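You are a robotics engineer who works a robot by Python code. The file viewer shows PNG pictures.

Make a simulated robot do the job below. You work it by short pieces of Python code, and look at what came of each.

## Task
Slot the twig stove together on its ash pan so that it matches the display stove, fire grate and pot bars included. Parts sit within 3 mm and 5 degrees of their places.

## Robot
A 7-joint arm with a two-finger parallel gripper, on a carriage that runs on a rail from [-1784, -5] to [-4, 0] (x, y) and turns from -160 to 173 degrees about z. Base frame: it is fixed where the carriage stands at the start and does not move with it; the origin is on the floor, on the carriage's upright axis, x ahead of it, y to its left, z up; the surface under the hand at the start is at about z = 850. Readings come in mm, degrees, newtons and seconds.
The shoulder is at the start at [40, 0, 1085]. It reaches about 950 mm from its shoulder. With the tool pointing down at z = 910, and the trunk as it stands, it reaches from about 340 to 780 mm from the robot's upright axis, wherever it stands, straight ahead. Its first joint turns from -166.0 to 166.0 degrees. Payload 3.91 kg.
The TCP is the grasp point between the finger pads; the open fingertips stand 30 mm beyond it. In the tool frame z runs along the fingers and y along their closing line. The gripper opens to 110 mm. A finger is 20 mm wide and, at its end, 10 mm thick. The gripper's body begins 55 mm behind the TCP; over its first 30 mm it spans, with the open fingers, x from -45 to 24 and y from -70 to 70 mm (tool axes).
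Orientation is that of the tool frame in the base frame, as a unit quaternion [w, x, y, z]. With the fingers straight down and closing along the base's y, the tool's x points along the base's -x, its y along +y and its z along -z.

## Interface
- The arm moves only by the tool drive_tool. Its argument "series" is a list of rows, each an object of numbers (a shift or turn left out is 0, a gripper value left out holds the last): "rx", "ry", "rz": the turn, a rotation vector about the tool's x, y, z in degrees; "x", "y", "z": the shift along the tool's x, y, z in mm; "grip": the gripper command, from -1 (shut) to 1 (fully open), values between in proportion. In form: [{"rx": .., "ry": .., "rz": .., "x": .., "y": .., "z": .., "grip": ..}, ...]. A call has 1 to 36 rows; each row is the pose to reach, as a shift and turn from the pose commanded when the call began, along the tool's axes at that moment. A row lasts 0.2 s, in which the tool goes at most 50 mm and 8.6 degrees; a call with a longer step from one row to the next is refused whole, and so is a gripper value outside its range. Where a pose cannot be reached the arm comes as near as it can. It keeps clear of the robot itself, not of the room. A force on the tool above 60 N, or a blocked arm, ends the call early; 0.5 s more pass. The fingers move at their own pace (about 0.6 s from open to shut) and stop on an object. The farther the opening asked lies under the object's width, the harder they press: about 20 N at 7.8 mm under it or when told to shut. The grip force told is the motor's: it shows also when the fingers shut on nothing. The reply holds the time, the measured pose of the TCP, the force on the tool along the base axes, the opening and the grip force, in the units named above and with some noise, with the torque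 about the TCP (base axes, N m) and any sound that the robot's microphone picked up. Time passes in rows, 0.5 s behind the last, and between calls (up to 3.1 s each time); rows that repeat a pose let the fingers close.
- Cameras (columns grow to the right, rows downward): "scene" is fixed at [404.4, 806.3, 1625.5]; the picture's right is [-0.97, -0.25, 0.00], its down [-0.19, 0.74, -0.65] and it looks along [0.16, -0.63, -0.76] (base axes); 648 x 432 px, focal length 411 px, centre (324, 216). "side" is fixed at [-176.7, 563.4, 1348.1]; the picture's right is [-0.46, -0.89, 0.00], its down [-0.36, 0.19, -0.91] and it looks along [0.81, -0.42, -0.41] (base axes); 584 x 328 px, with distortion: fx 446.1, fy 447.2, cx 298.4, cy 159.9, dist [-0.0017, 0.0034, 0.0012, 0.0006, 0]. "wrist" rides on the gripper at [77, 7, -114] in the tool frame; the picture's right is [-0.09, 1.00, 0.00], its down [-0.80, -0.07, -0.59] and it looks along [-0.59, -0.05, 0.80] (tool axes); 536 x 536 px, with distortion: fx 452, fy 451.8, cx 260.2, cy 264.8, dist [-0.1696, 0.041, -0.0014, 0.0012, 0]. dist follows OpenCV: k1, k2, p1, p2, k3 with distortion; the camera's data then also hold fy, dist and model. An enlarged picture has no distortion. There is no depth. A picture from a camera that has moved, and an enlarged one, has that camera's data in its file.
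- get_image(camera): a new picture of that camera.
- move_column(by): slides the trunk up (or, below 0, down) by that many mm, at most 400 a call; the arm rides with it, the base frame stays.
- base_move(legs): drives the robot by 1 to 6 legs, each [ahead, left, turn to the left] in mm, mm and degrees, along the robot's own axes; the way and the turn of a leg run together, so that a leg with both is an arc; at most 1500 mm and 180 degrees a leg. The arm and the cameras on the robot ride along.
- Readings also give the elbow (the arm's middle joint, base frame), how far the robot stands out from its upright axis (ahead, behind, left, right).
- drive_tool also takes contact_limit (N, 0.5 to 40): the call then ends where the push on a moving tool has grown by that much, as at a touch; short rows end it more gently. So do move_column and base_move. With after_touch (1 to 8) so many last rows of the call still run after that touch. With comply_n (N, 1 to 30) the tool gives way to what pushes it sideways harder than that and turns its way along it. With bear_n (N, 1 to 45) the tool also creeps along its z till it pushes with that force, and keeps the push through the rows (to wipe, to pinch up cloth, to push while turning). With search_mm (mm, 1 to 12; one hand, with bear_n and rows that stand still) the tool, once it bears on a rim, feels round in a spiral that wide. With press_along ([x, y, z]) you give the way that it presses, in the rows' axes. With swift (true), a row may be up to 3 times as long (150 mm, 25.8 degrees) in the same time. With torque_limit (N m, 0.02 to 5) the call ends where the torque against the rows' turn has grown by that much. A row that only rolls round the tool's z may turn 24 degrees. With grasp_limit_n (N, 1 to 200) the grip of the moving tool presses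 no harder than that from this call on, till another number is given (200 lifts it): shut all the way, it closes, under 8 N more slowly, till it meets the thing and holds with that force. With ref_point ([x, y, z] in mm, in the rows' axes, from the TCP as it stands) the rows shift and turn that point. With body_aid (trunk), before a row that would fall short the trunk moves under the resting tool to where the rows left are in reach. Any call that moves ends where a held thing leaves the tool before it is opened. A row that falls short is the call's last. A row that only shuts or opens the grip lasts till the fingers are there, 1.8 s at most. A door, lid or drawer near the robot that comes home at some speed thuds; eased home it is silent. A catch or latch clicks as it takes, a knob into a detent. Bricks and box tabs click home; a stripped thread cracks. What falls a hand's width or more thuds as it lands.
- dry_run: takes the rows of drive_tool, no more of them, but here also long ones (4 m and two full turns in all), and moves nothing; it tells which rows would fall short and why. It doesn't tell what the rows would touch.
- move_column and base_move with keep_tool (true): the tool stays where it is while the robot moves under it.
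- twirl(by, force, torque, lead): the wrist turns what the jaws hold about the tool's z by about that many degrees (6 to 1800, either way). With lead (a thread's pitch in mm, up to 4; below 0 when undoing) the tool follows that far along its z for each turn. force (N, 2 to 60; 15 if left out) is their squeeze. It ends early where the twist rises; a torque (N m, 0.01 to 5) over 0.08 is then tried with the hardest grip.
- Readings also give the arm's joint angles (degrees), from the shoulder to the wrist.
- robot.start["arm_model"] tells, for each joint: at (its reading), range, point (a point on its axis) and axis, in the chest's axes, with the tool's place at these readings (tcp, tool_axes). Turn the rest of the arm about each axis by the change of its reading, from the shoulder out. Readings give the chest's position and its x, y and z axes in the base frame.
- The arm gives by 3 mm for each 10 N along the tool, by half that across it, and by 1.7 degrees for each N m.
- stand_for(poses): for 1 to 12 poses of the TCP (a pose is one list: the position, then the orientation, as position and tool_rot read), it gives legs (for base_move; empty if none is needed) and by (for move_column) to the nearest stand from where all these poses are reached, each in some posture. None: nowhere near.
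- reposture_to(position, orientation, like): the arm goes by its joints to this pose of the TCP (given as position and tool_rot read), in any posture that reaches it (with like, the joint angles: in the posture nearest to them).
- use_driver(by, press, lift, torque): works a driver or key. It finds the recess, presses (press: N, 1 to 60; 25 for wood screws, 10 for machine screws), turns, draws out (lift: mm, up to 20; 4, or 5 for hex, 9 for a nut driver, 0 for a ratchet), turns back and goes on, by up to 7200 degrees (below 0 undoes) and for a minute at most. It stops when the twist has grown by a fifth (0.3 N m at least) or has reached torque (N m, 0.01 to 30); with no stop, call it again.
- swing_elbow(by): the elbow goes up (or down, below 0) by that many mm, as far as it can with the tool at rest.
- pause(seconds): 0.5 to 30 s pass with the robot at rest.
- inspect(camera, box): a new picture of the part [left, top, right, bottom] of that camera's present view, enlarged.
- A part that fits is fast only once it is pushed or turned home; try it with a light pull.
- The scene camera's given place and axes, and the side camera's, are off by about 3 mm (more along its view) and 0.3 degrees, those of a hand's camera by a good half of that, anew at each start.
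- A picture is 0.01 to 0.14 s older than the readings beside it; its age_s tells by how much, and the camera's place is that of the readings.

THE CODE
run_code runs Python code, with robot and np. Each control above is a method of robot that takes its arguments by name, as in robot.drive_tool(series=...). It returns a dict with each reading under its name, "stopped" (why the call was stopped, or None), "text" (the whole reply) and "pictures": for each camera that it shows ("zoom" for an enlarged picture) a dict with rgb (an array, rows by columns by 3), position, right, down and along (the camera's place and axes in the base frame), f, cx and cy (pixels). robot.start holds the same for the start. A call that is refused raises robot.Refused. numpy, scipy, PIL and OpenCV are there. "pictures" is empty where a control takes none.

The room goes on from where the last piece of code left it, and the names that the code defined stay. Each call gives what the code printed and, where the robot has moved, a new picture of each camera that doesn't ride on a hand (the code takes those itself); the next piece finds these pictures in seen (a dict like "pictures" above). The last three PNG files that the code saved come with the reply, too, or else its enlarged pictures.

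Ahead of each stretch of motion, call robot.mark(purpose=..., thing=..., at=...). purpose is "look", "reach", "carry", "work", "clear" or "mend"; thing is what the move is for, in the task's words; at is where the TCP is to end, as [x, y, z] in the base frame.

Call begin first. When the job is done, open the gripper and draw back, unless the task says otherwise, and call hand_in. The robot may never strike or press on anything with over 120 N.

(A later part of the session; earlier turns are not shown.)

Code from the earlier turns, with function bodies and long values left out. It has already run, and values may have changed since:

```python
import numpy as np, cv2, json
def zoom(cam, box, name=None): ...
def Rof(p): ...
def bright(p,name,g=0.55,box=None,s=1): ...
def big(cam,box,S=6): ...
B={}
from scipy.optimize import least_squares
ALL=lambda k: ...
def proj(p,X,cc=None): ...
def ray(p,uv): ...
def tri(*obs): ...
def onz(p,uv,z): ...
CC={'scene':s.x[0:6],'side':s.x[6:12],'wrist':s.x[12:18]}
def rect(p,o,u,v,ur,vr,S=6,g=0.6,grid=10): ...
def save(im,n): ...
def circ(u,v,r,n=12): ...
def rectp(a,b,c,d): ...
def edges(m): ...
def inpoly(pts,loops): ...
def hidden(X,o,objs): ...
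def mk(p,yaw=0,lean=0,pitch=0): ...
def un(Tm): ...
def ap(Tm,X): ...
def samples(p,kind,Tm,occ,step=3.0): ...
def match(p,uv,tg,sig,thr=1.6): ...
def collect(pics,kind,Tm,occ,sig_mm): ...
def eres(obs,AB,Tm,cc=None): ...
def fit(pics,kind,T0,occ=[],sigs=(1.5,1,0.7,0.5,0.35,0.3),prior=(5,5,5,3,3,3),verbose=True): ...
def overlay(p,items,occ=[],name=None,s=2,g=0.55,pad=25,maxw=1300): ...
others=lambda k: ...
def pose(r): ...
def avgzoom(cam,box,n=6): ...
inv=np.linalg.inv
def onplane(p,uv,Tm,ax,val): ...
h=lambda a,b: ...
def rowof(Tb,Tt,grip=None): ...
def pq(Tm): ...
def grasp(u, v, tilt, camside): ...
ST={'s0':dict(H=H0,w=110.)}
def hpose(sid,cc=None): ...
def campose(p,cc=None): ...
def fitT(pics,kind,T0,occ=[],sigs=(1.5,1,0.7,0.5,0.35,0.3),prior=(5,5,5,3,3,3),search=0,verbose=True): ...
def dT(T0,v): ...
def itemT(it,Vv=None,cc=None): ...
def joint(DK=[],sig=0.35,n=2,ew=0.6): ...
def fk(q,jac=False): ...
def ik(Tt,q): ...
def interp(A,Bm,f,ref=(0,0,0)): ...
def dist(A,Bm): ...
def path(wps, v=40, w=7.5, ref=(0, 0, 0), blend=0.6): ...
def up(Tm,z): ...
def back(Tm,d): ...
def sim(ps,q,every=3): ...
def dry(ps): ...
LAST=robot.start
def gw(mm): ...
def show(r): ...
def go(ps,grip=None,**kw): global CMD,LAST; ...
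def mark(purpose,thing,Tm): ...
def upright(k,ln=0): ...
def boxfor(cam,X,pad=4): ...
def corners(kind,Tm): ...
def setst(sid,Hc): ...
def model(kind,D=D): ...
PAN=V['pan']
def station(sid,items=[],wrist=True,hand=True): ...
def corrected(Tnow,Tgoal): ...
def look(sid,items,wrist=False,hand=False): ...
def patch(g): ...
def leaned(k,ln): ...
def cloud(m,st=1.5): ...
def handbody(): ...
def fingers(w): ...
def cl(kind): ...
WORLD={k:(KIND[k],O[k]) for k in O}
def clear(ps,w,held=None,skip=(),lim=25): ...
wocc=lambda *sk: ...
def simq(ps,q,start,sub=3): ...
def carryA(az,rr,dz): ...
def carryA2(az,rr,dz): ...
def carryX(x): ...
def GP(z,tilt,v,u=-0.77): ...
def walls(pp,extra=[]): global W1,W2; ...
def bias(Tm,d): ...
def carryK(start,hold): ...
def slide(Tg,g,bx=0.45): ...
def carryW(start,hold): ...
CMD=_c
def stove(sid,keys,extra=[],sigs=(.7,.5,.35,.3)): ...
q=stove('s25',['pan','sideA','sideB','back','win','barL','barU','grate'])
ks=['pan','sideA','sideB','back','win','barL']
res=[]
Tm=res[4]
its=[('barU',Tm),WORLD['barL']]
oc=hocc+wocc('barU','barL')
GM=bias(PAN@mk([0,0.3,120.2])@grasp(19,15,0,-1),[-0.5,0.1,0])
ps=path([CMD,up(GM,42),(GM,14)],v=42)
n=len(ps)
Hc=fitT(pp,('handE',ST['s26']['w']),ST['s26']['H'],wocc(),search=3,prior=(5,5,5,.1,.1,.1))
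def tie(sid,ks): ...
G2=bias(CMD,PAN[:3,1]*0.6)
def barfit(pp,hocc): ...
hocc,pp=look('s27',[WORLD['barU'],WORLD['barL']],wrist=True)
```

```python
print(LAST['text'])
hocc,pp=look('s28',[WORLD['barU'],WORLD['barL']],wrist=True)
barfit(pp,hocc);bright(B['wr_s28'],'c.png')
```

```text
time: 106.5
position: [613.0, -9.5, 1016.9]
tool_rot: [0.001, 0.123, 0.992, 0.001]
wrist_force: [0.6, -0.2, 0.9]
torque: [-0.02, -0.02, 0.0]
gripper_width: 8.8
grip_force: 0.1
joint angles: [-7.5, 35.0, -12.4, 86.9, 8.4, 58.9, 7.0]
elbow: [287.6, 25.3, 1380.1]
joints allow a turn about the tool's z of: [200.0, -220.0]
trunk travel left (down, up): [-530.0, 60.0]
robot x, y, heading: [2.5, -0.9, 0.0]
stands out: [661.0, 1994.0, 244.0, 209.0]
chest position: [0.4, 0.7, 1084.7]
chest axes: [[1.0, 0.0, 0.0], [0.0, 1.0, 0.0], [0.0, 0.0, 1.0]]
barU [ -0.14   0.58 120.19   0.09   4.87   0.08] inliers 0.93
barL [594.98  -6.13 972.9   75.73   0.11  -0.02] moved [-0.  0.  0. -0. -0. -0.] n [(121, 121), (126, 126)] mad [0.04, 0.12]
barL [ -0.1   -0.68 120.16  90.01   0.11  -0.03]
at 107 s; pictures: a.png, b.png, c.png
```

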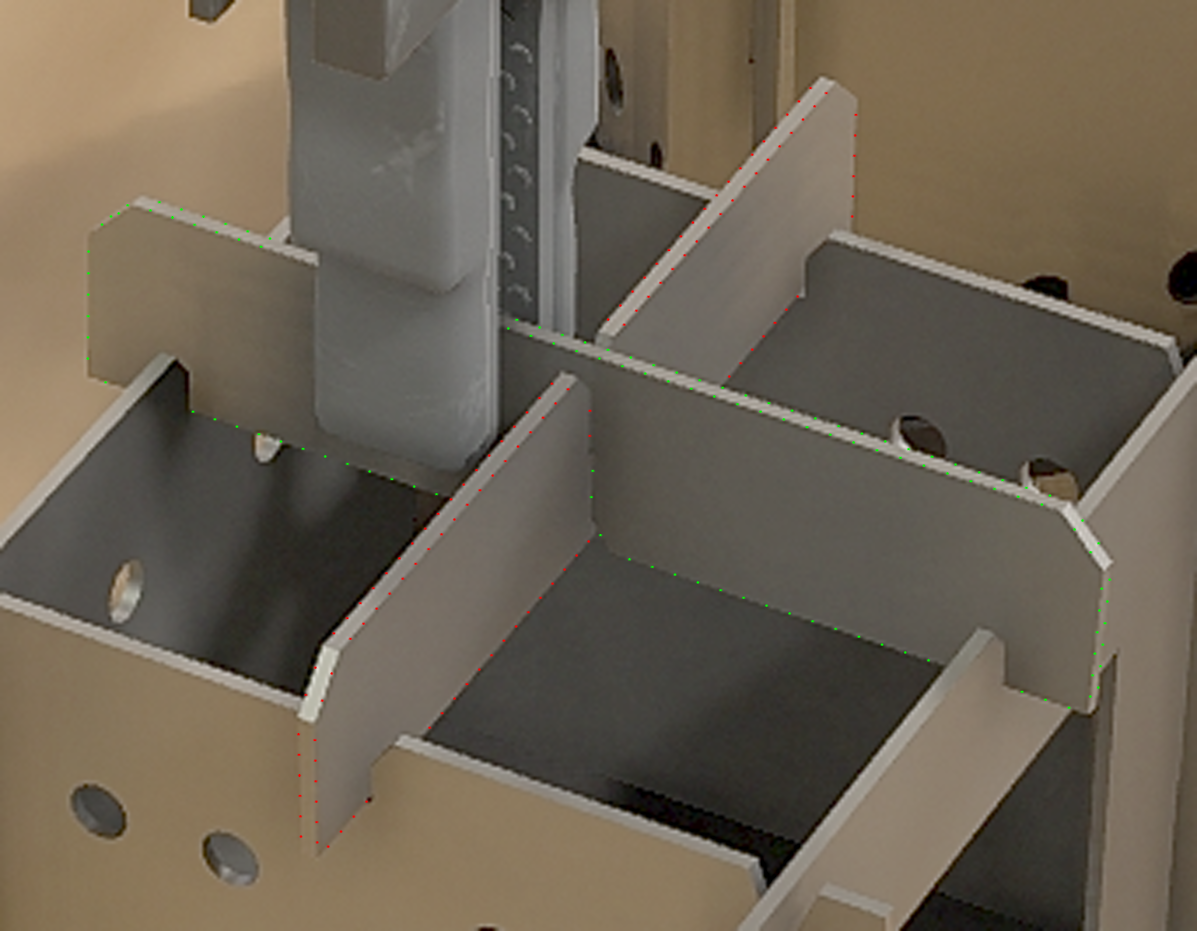

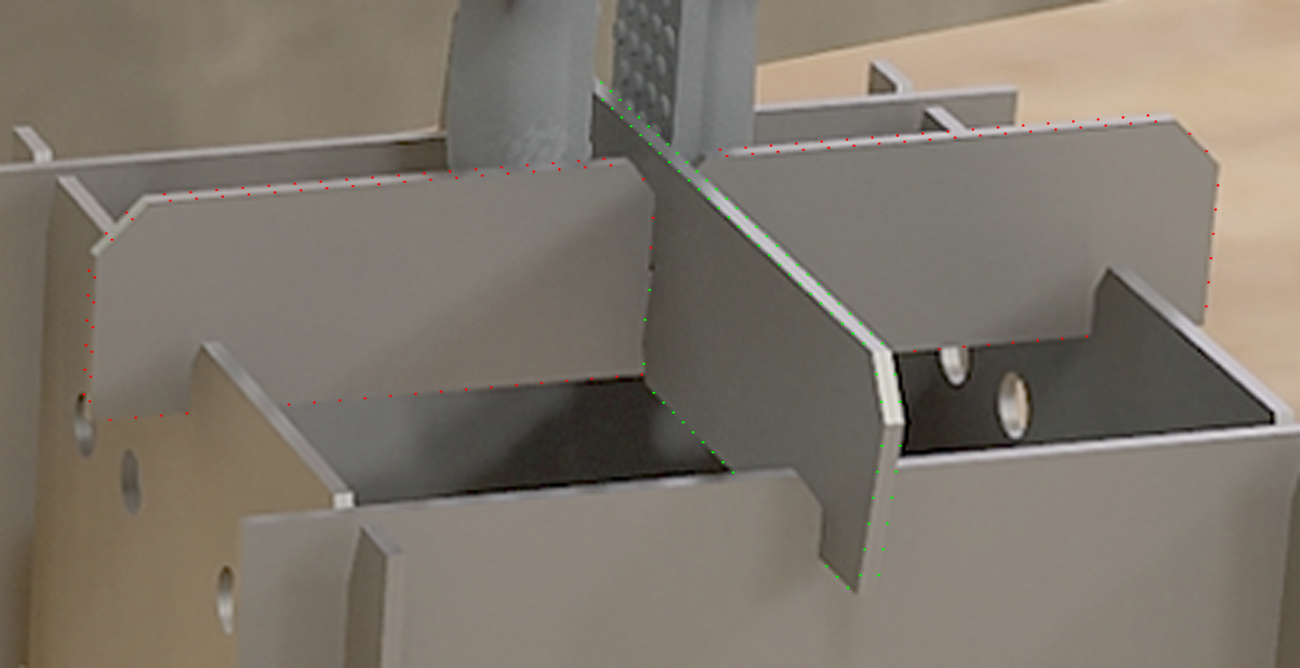

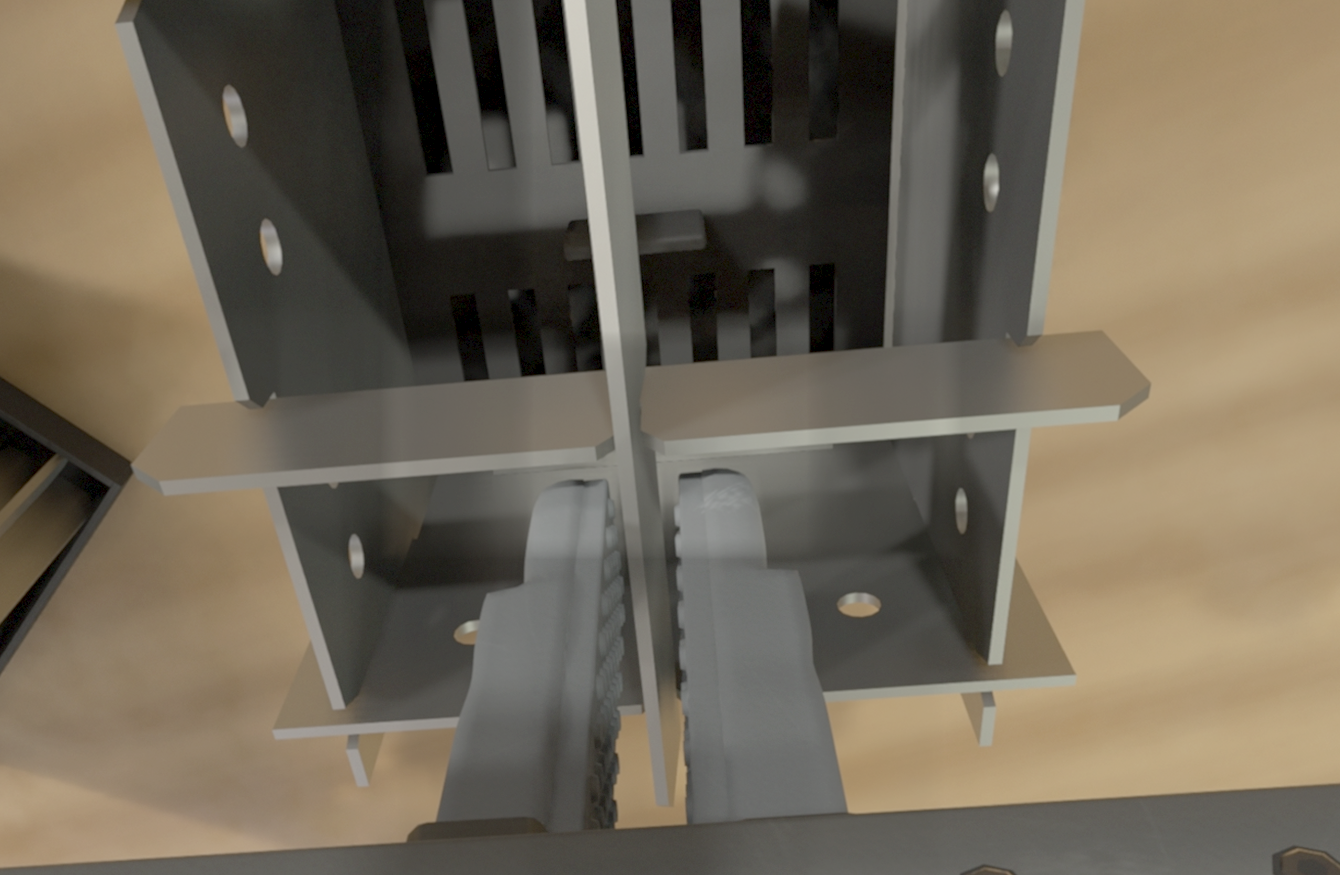

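```python
mark('mend','upper pot bar',CMD)
r=go([CMD],grip=-1,grasp_limit_n=3)
hocc,pp=look('s29',[WORLD['barU'],WORLD['barL']],wrist=True)
barfit(pp,hocc);bright(B['wr_s29'],'c.png')
```

```text
t 107.7 stop None pos [613.1, -9.4, 1017.0] err [-0.28 -0.2  -0.94] [ 0.11 -0.13  0.15] F [0.3, -0.6, 0.4] M [-0.01, -0.01, 0.0] w 1.8 4.0 q [-7.5, 35.0, -12.4, 86.9, 8.4, 58.9, 7.0] chest [0.4, 0.7, 1084.7] {'mean force': [-0.08, -0.02, -0.05], "joints allow a turn about the tool's z of": [200.0, -220.0]}
barU [ -0.17   0.19 120.17   0.14   0.2    0.07] inliers 0.92
barL [595.1   -5.63 972.92  75.72   0.09  -0.01] moved [ 0.12  0.5   0.01 -0.02 -0.01 -0.01] n [(122, 122), (128, 129)] mad [0.03, 0.14]
barL [ -0.11  -0.17 120.18  90.01   0.1   -0.01]
at 108 s; pictures: scene, side, a.png, b.png, c.png
```

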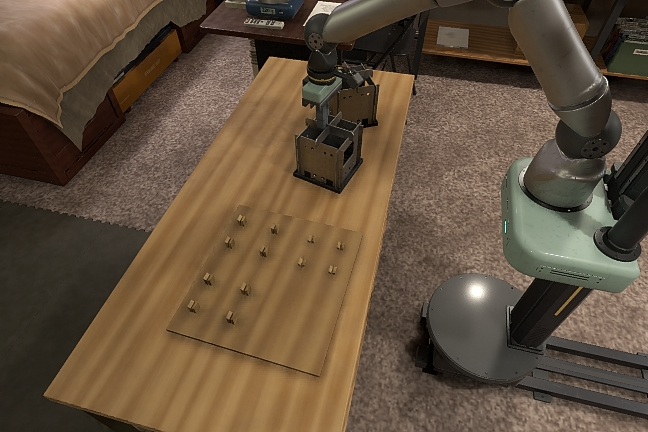

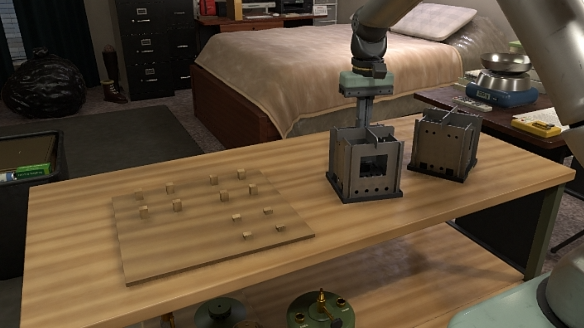

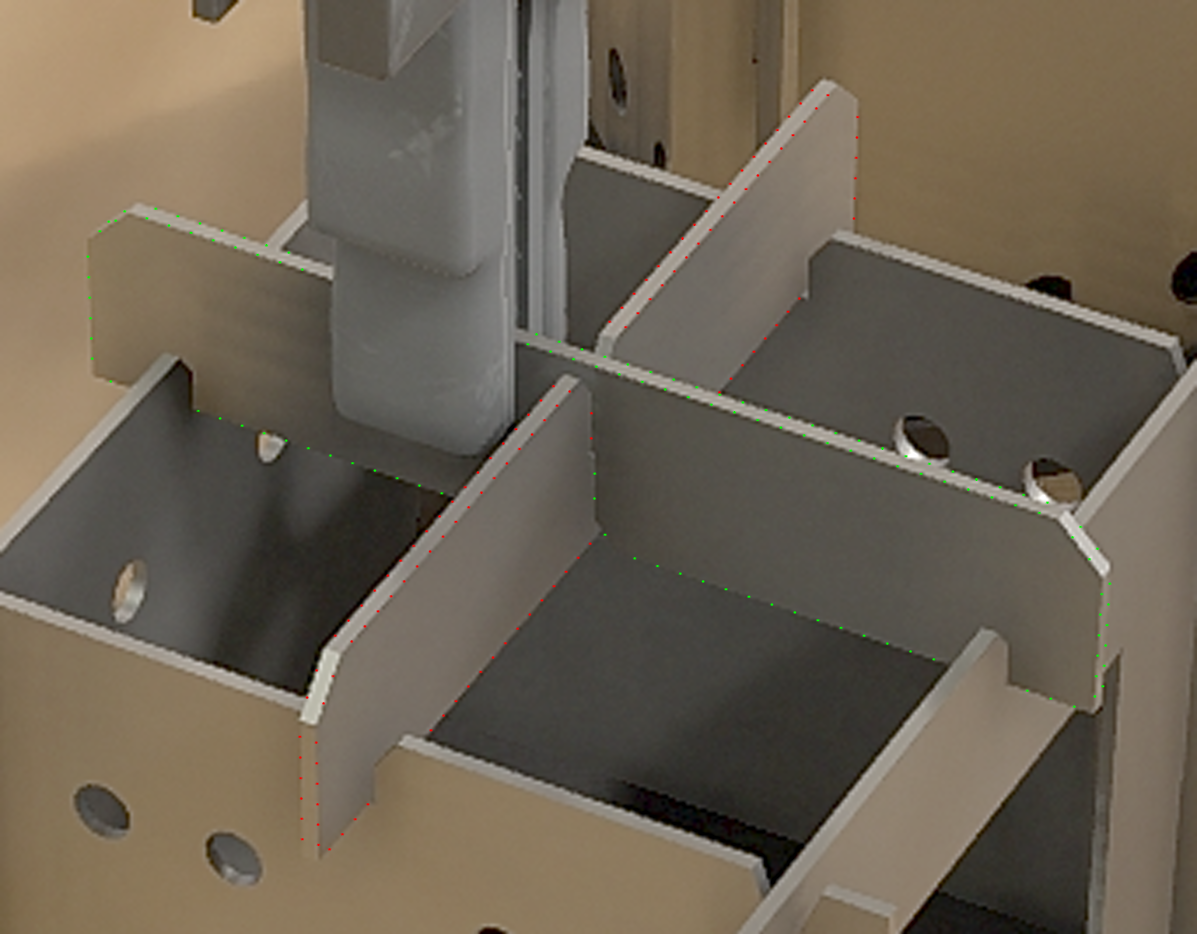

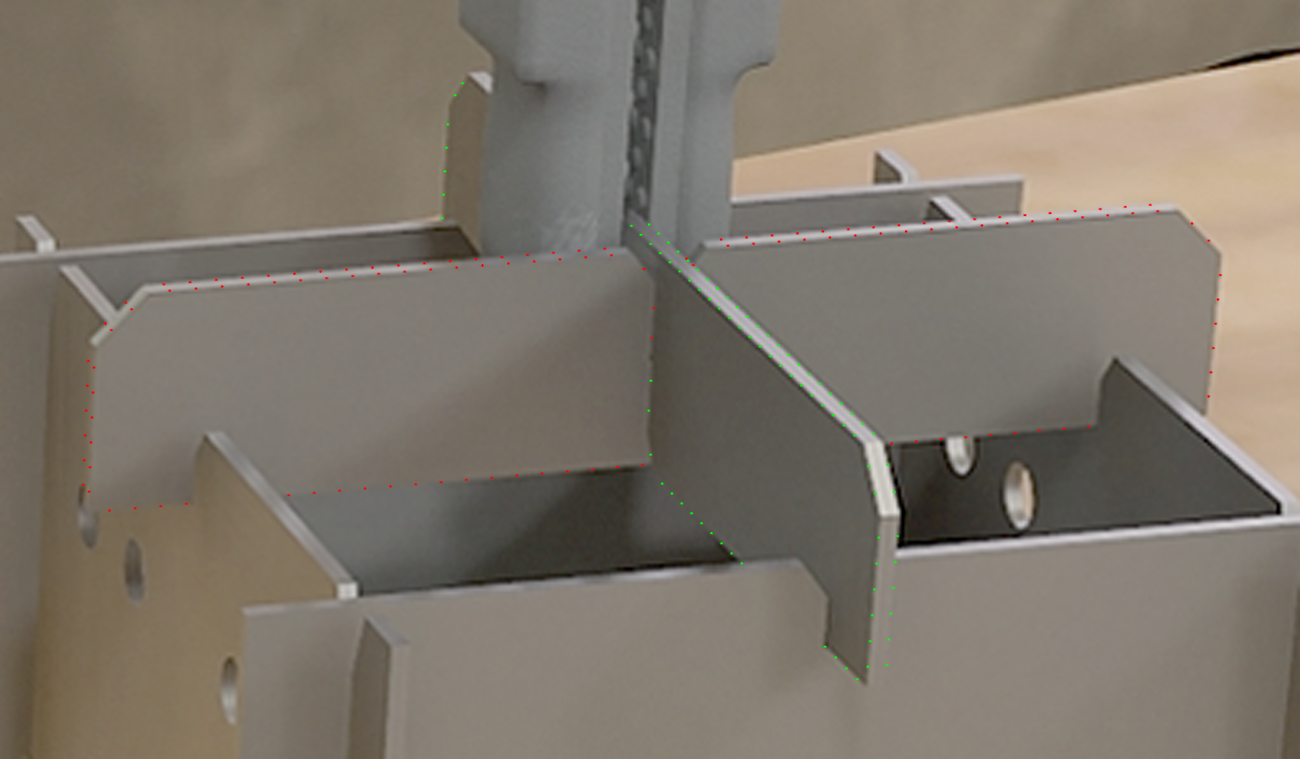

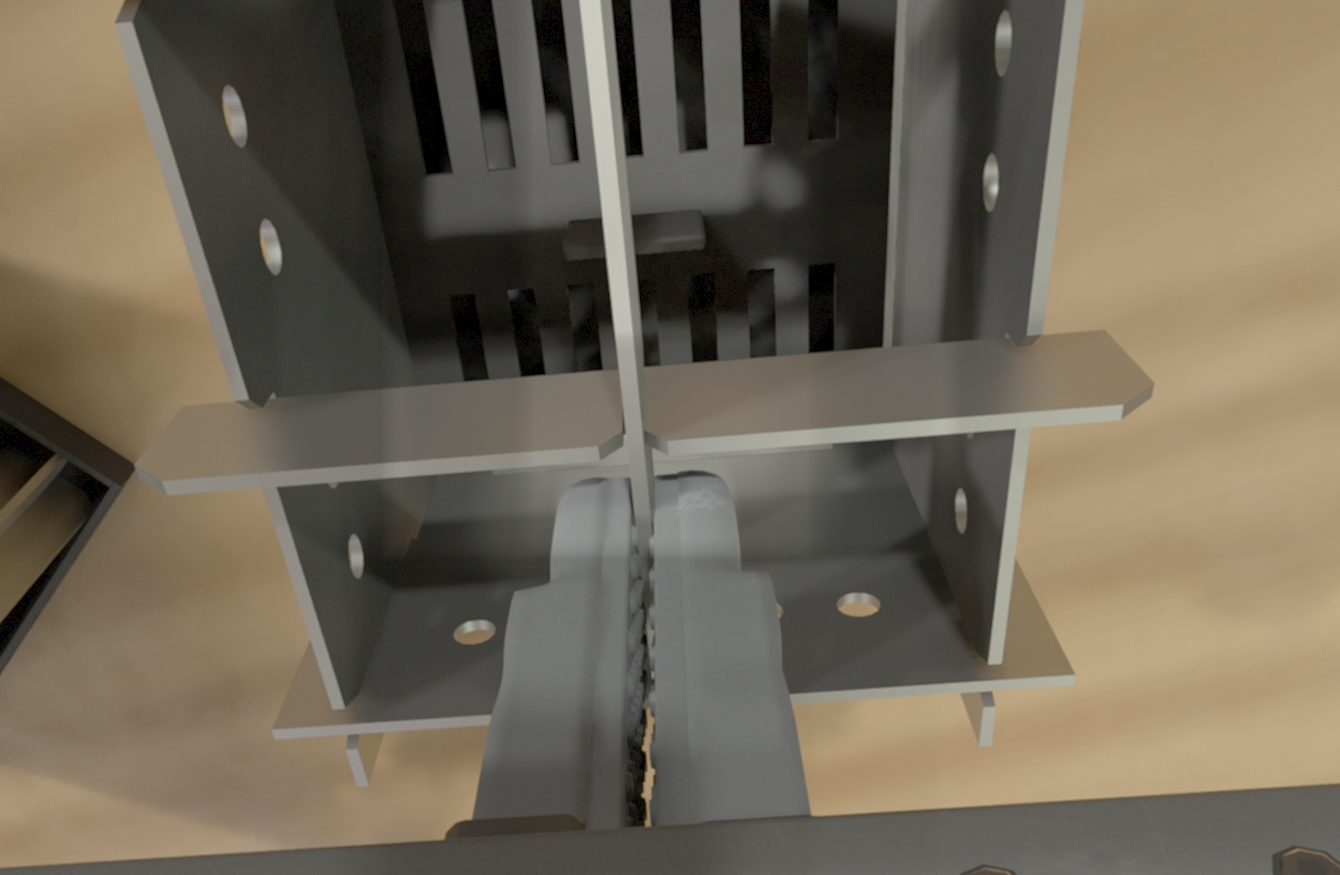

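```python
mark('clear','upper pot bar',CMD)
r=go([CMD],grip=gw(22))
hocc,pp=look('s30',[WORLD['barU'],WORLD['barL']])
barfit(pp,hocc)
```

```text
t 108.3 stop None pos [613.1, -9.4, 1017.0] err [-0.28 -0.2  -0.94] [ 0.11 -0.13  0.15] F [-0.1, -0.3, -0.4] M [0.03, -0.01, -0.02] w 21.6 0.0 q [-7.5, 35.0, -12.4, 86.9, 8.4, 58.9, 7.0] chest [0.4, 0.7, 1084.7] {'mean force': [0.42, -0.04, 0.43], "joints allow a turn about the tool's z of": [200.0, -220.0]}
barU [ -0.18   0.21 120.17   0.15   0.     0.06] inliers 0.92
barL [595.1   -5.63 972.92  75.73   0.08  -0.01] moved [ 0.   -0.    0.    0.   -0.01  0.  ] n [(122, 122), (128, 129)] mad [0.04, 0.12]
barL [ -0.11  -0.17 120.18  90.01   0.08  -0.02]
at 108 s; pictures: scene, side, a.png, b.png
```

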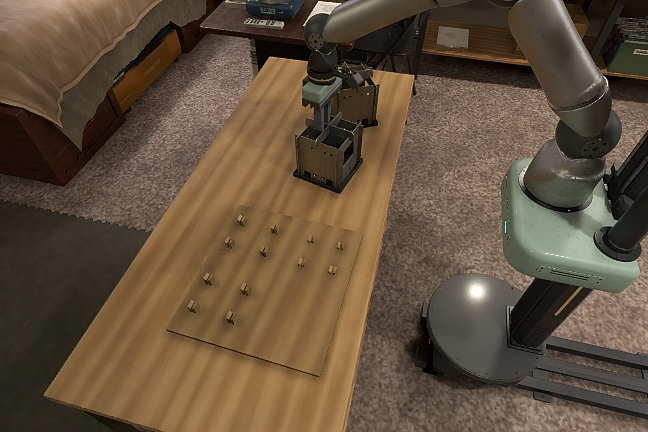

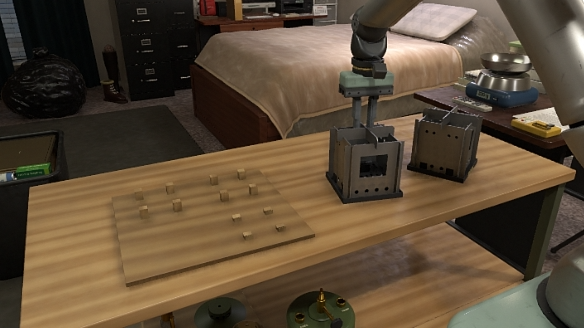

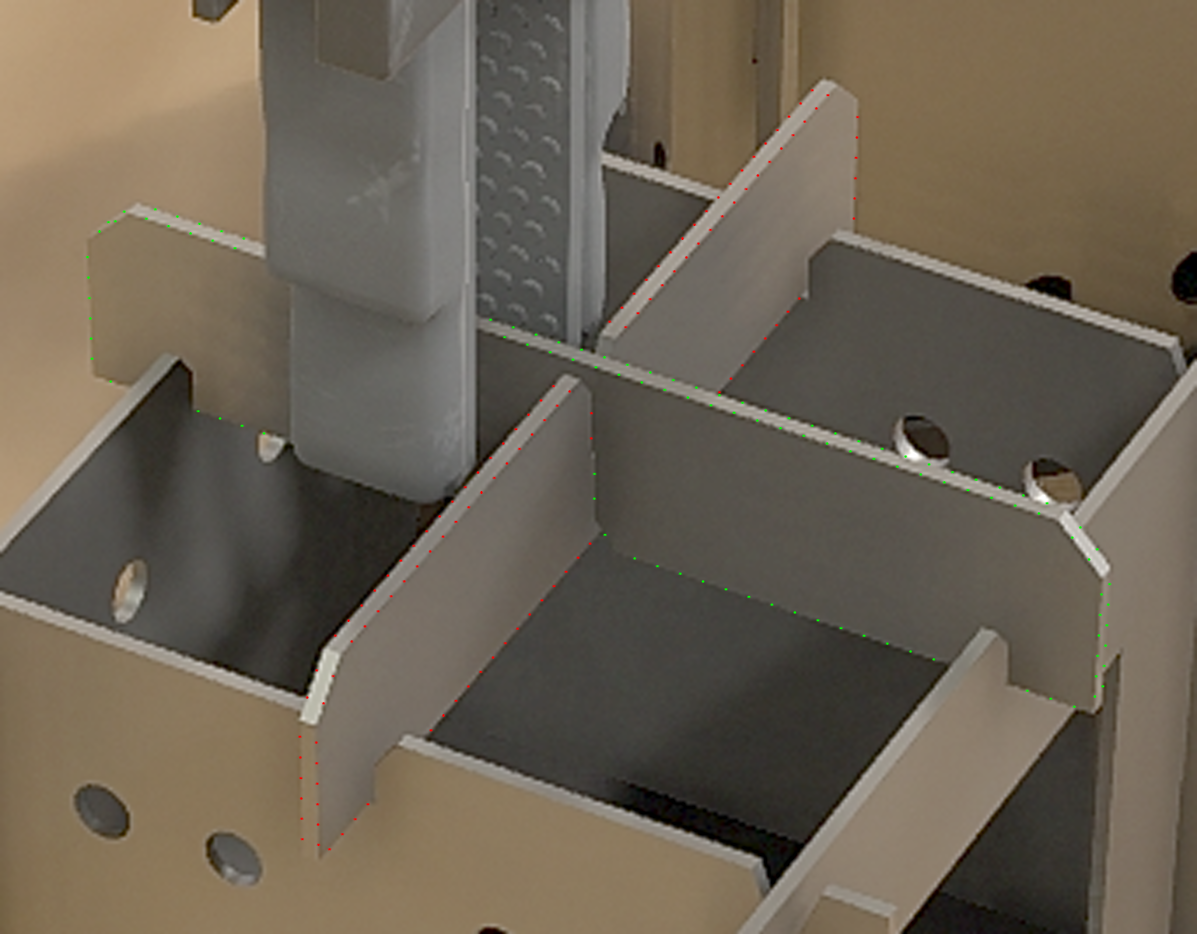

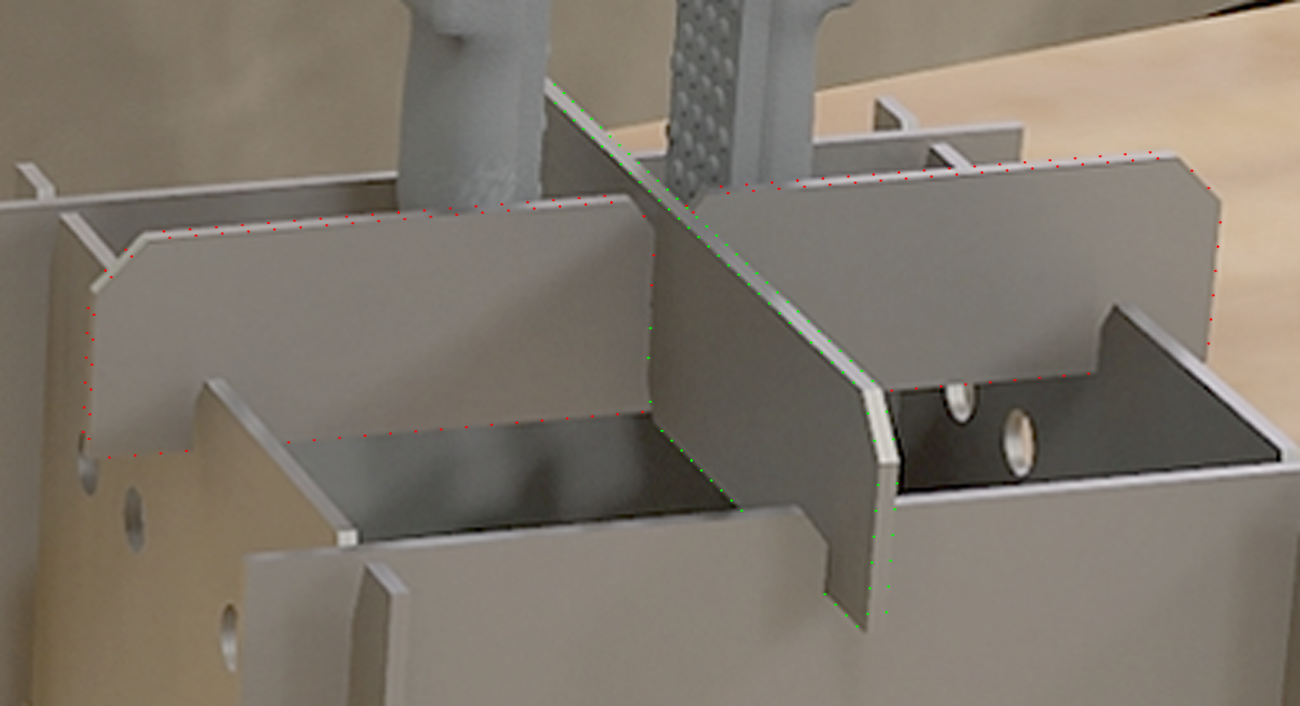

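```python
end=bias(CMD,[-70,0,150]);ps=path([CMD,(up(CMD,50),22),end],v=40)
mark('clear','upper pot bar',end)
r=go(ps,grip=[gw(22)]*2+list(np.linspace(gw(50),1,len(ps)-2)))
q=stove('s31',['pan','sideA','sideB','back','win','barL','barU','grate'],sigs=(.4,.3,.2))
barfit(q,[(('hand',110),CMD)])
bright(zoom('scene',[255,50,420,200]),'a.png',g=.65,s=1.6);bright(zoom('side',[315,100,495,210]),'b.png',g=.65,s=1.8);bright(big('wrist',[0,-10,536,340],S=2.5),'c.png',g=.5)
```

```text
t 110.1 stop None pos [542.9, -9.0, 1167.3] err [-0.48  0.2  -0.64] [ 0.09 -0.24  0.15] F [0.7, -0.1, -0.5] M [0.05, -0.01, 0.0] w 109.5 0.0 q [-9.7, 17.3, -13.7, 89.7, 4.2, 73.4, 9.6] chest [0.3, 0.7, 1084.7] {"joints allow a turn about the tool's z of": [210.0, -190.0]}
pan [ 0.05 -0.02 -0.2   0.02  0.03 -0.04]
sideA [-0.61 54.94  0.16 -0.08  0.16  0.06]
sideB [ -0.63 -55.14   0.15 179.95   0.    -0.04]
back [ 54.4    0.21   0.19 -89.99   0.    -0.02]
win [-55.9    0.07   0.27  89.95   0.02  -0.  ]
barL [ -0.11  -0.17 120.17  90.     0.07   0.01]
barU [ -0.17   0.18 120.13   0.14   0.01   0.08]
grate [-0.52 -0.96 32.68 90.09  0.03 -0.33]
barU [ -0.19   0.2  120.17   0.14  -0.03   0.08] inliers 0.95
barL [595.1   -5.63 972.91  75.71   0.06   0.02] moved [ 0. -0. -0. -0. -0. -0.] n [(122, 122), (125, 129)] mad [0.04, 0.11]
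barL [ -0.11  -0.17 120.17  90.     0.07   0.01]
at 110 s; pictures: scene, side, a.png, b.png, c.png
```

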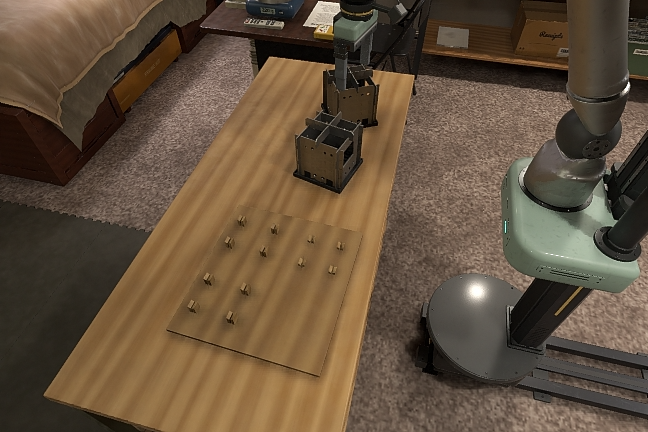

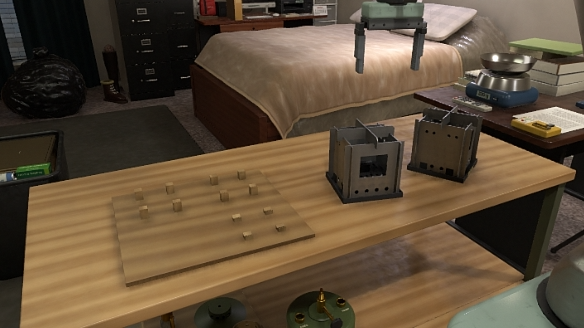

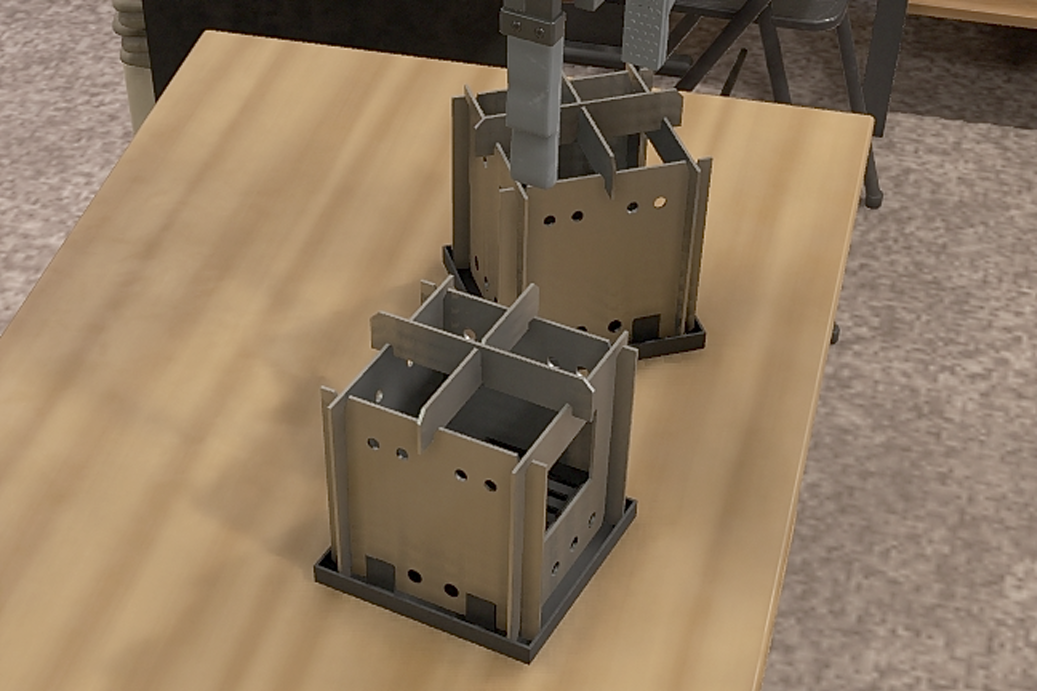

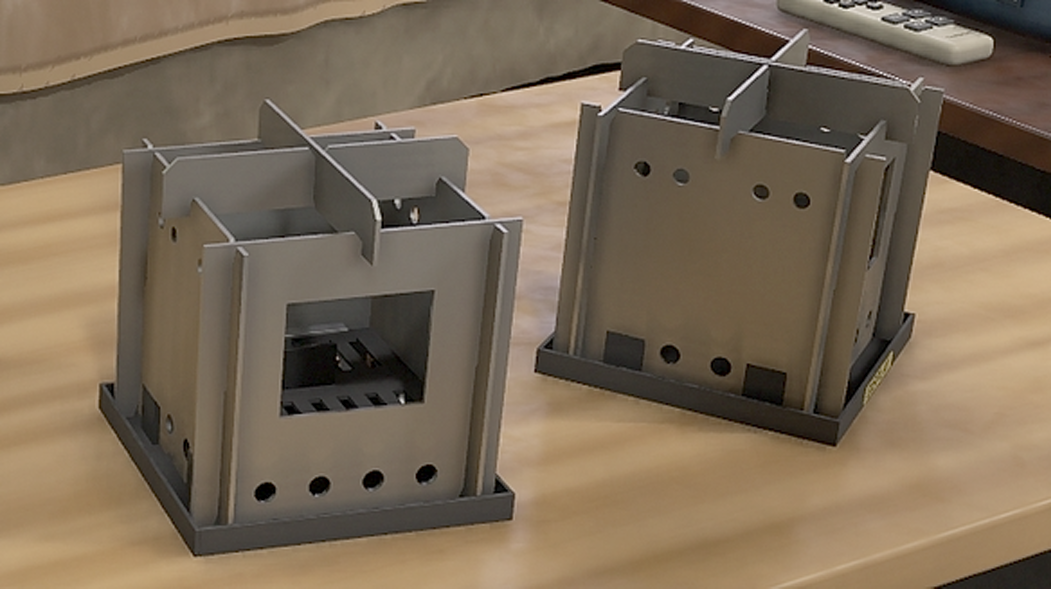

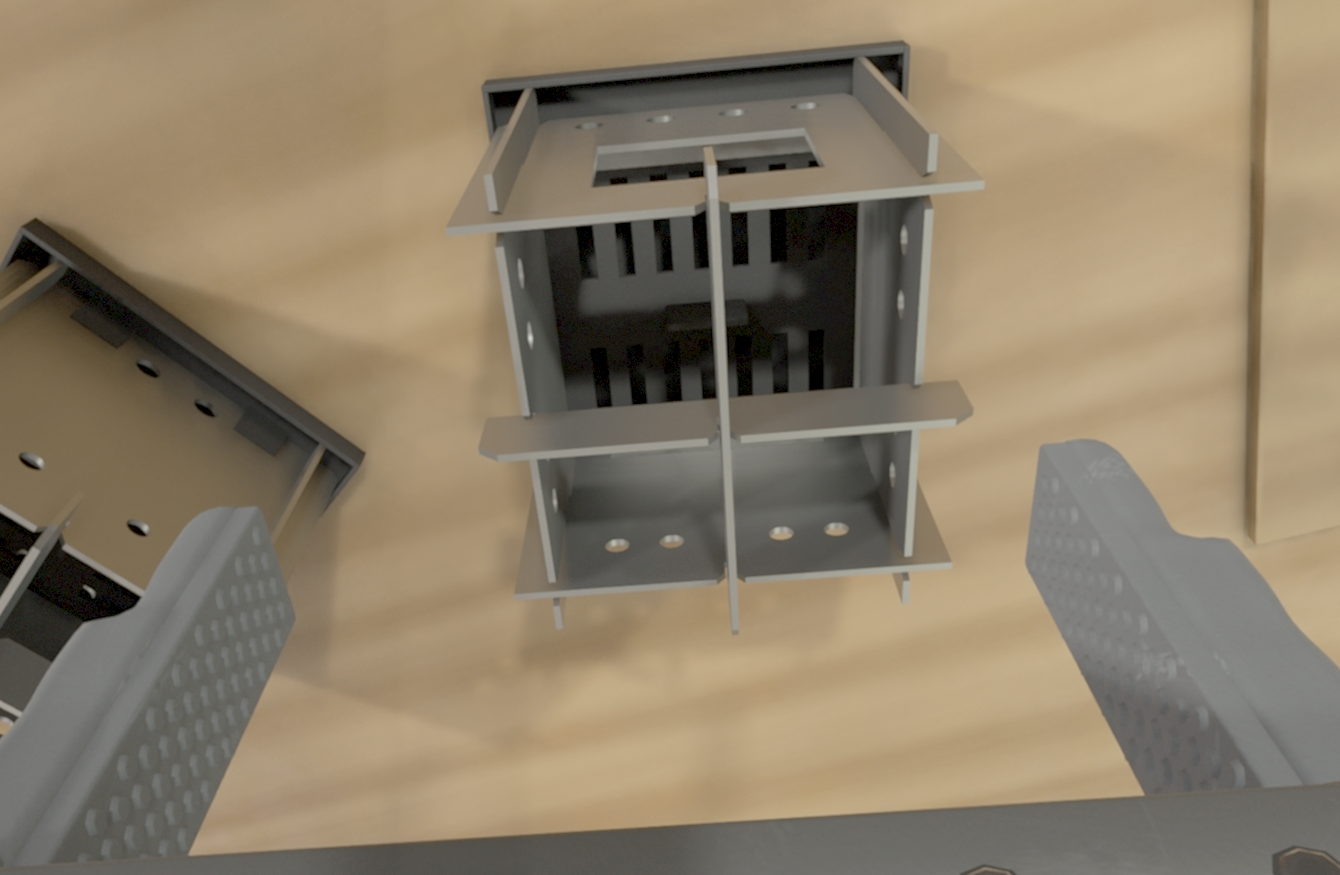

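Request:
hand_in()

```text
Handed in.
```

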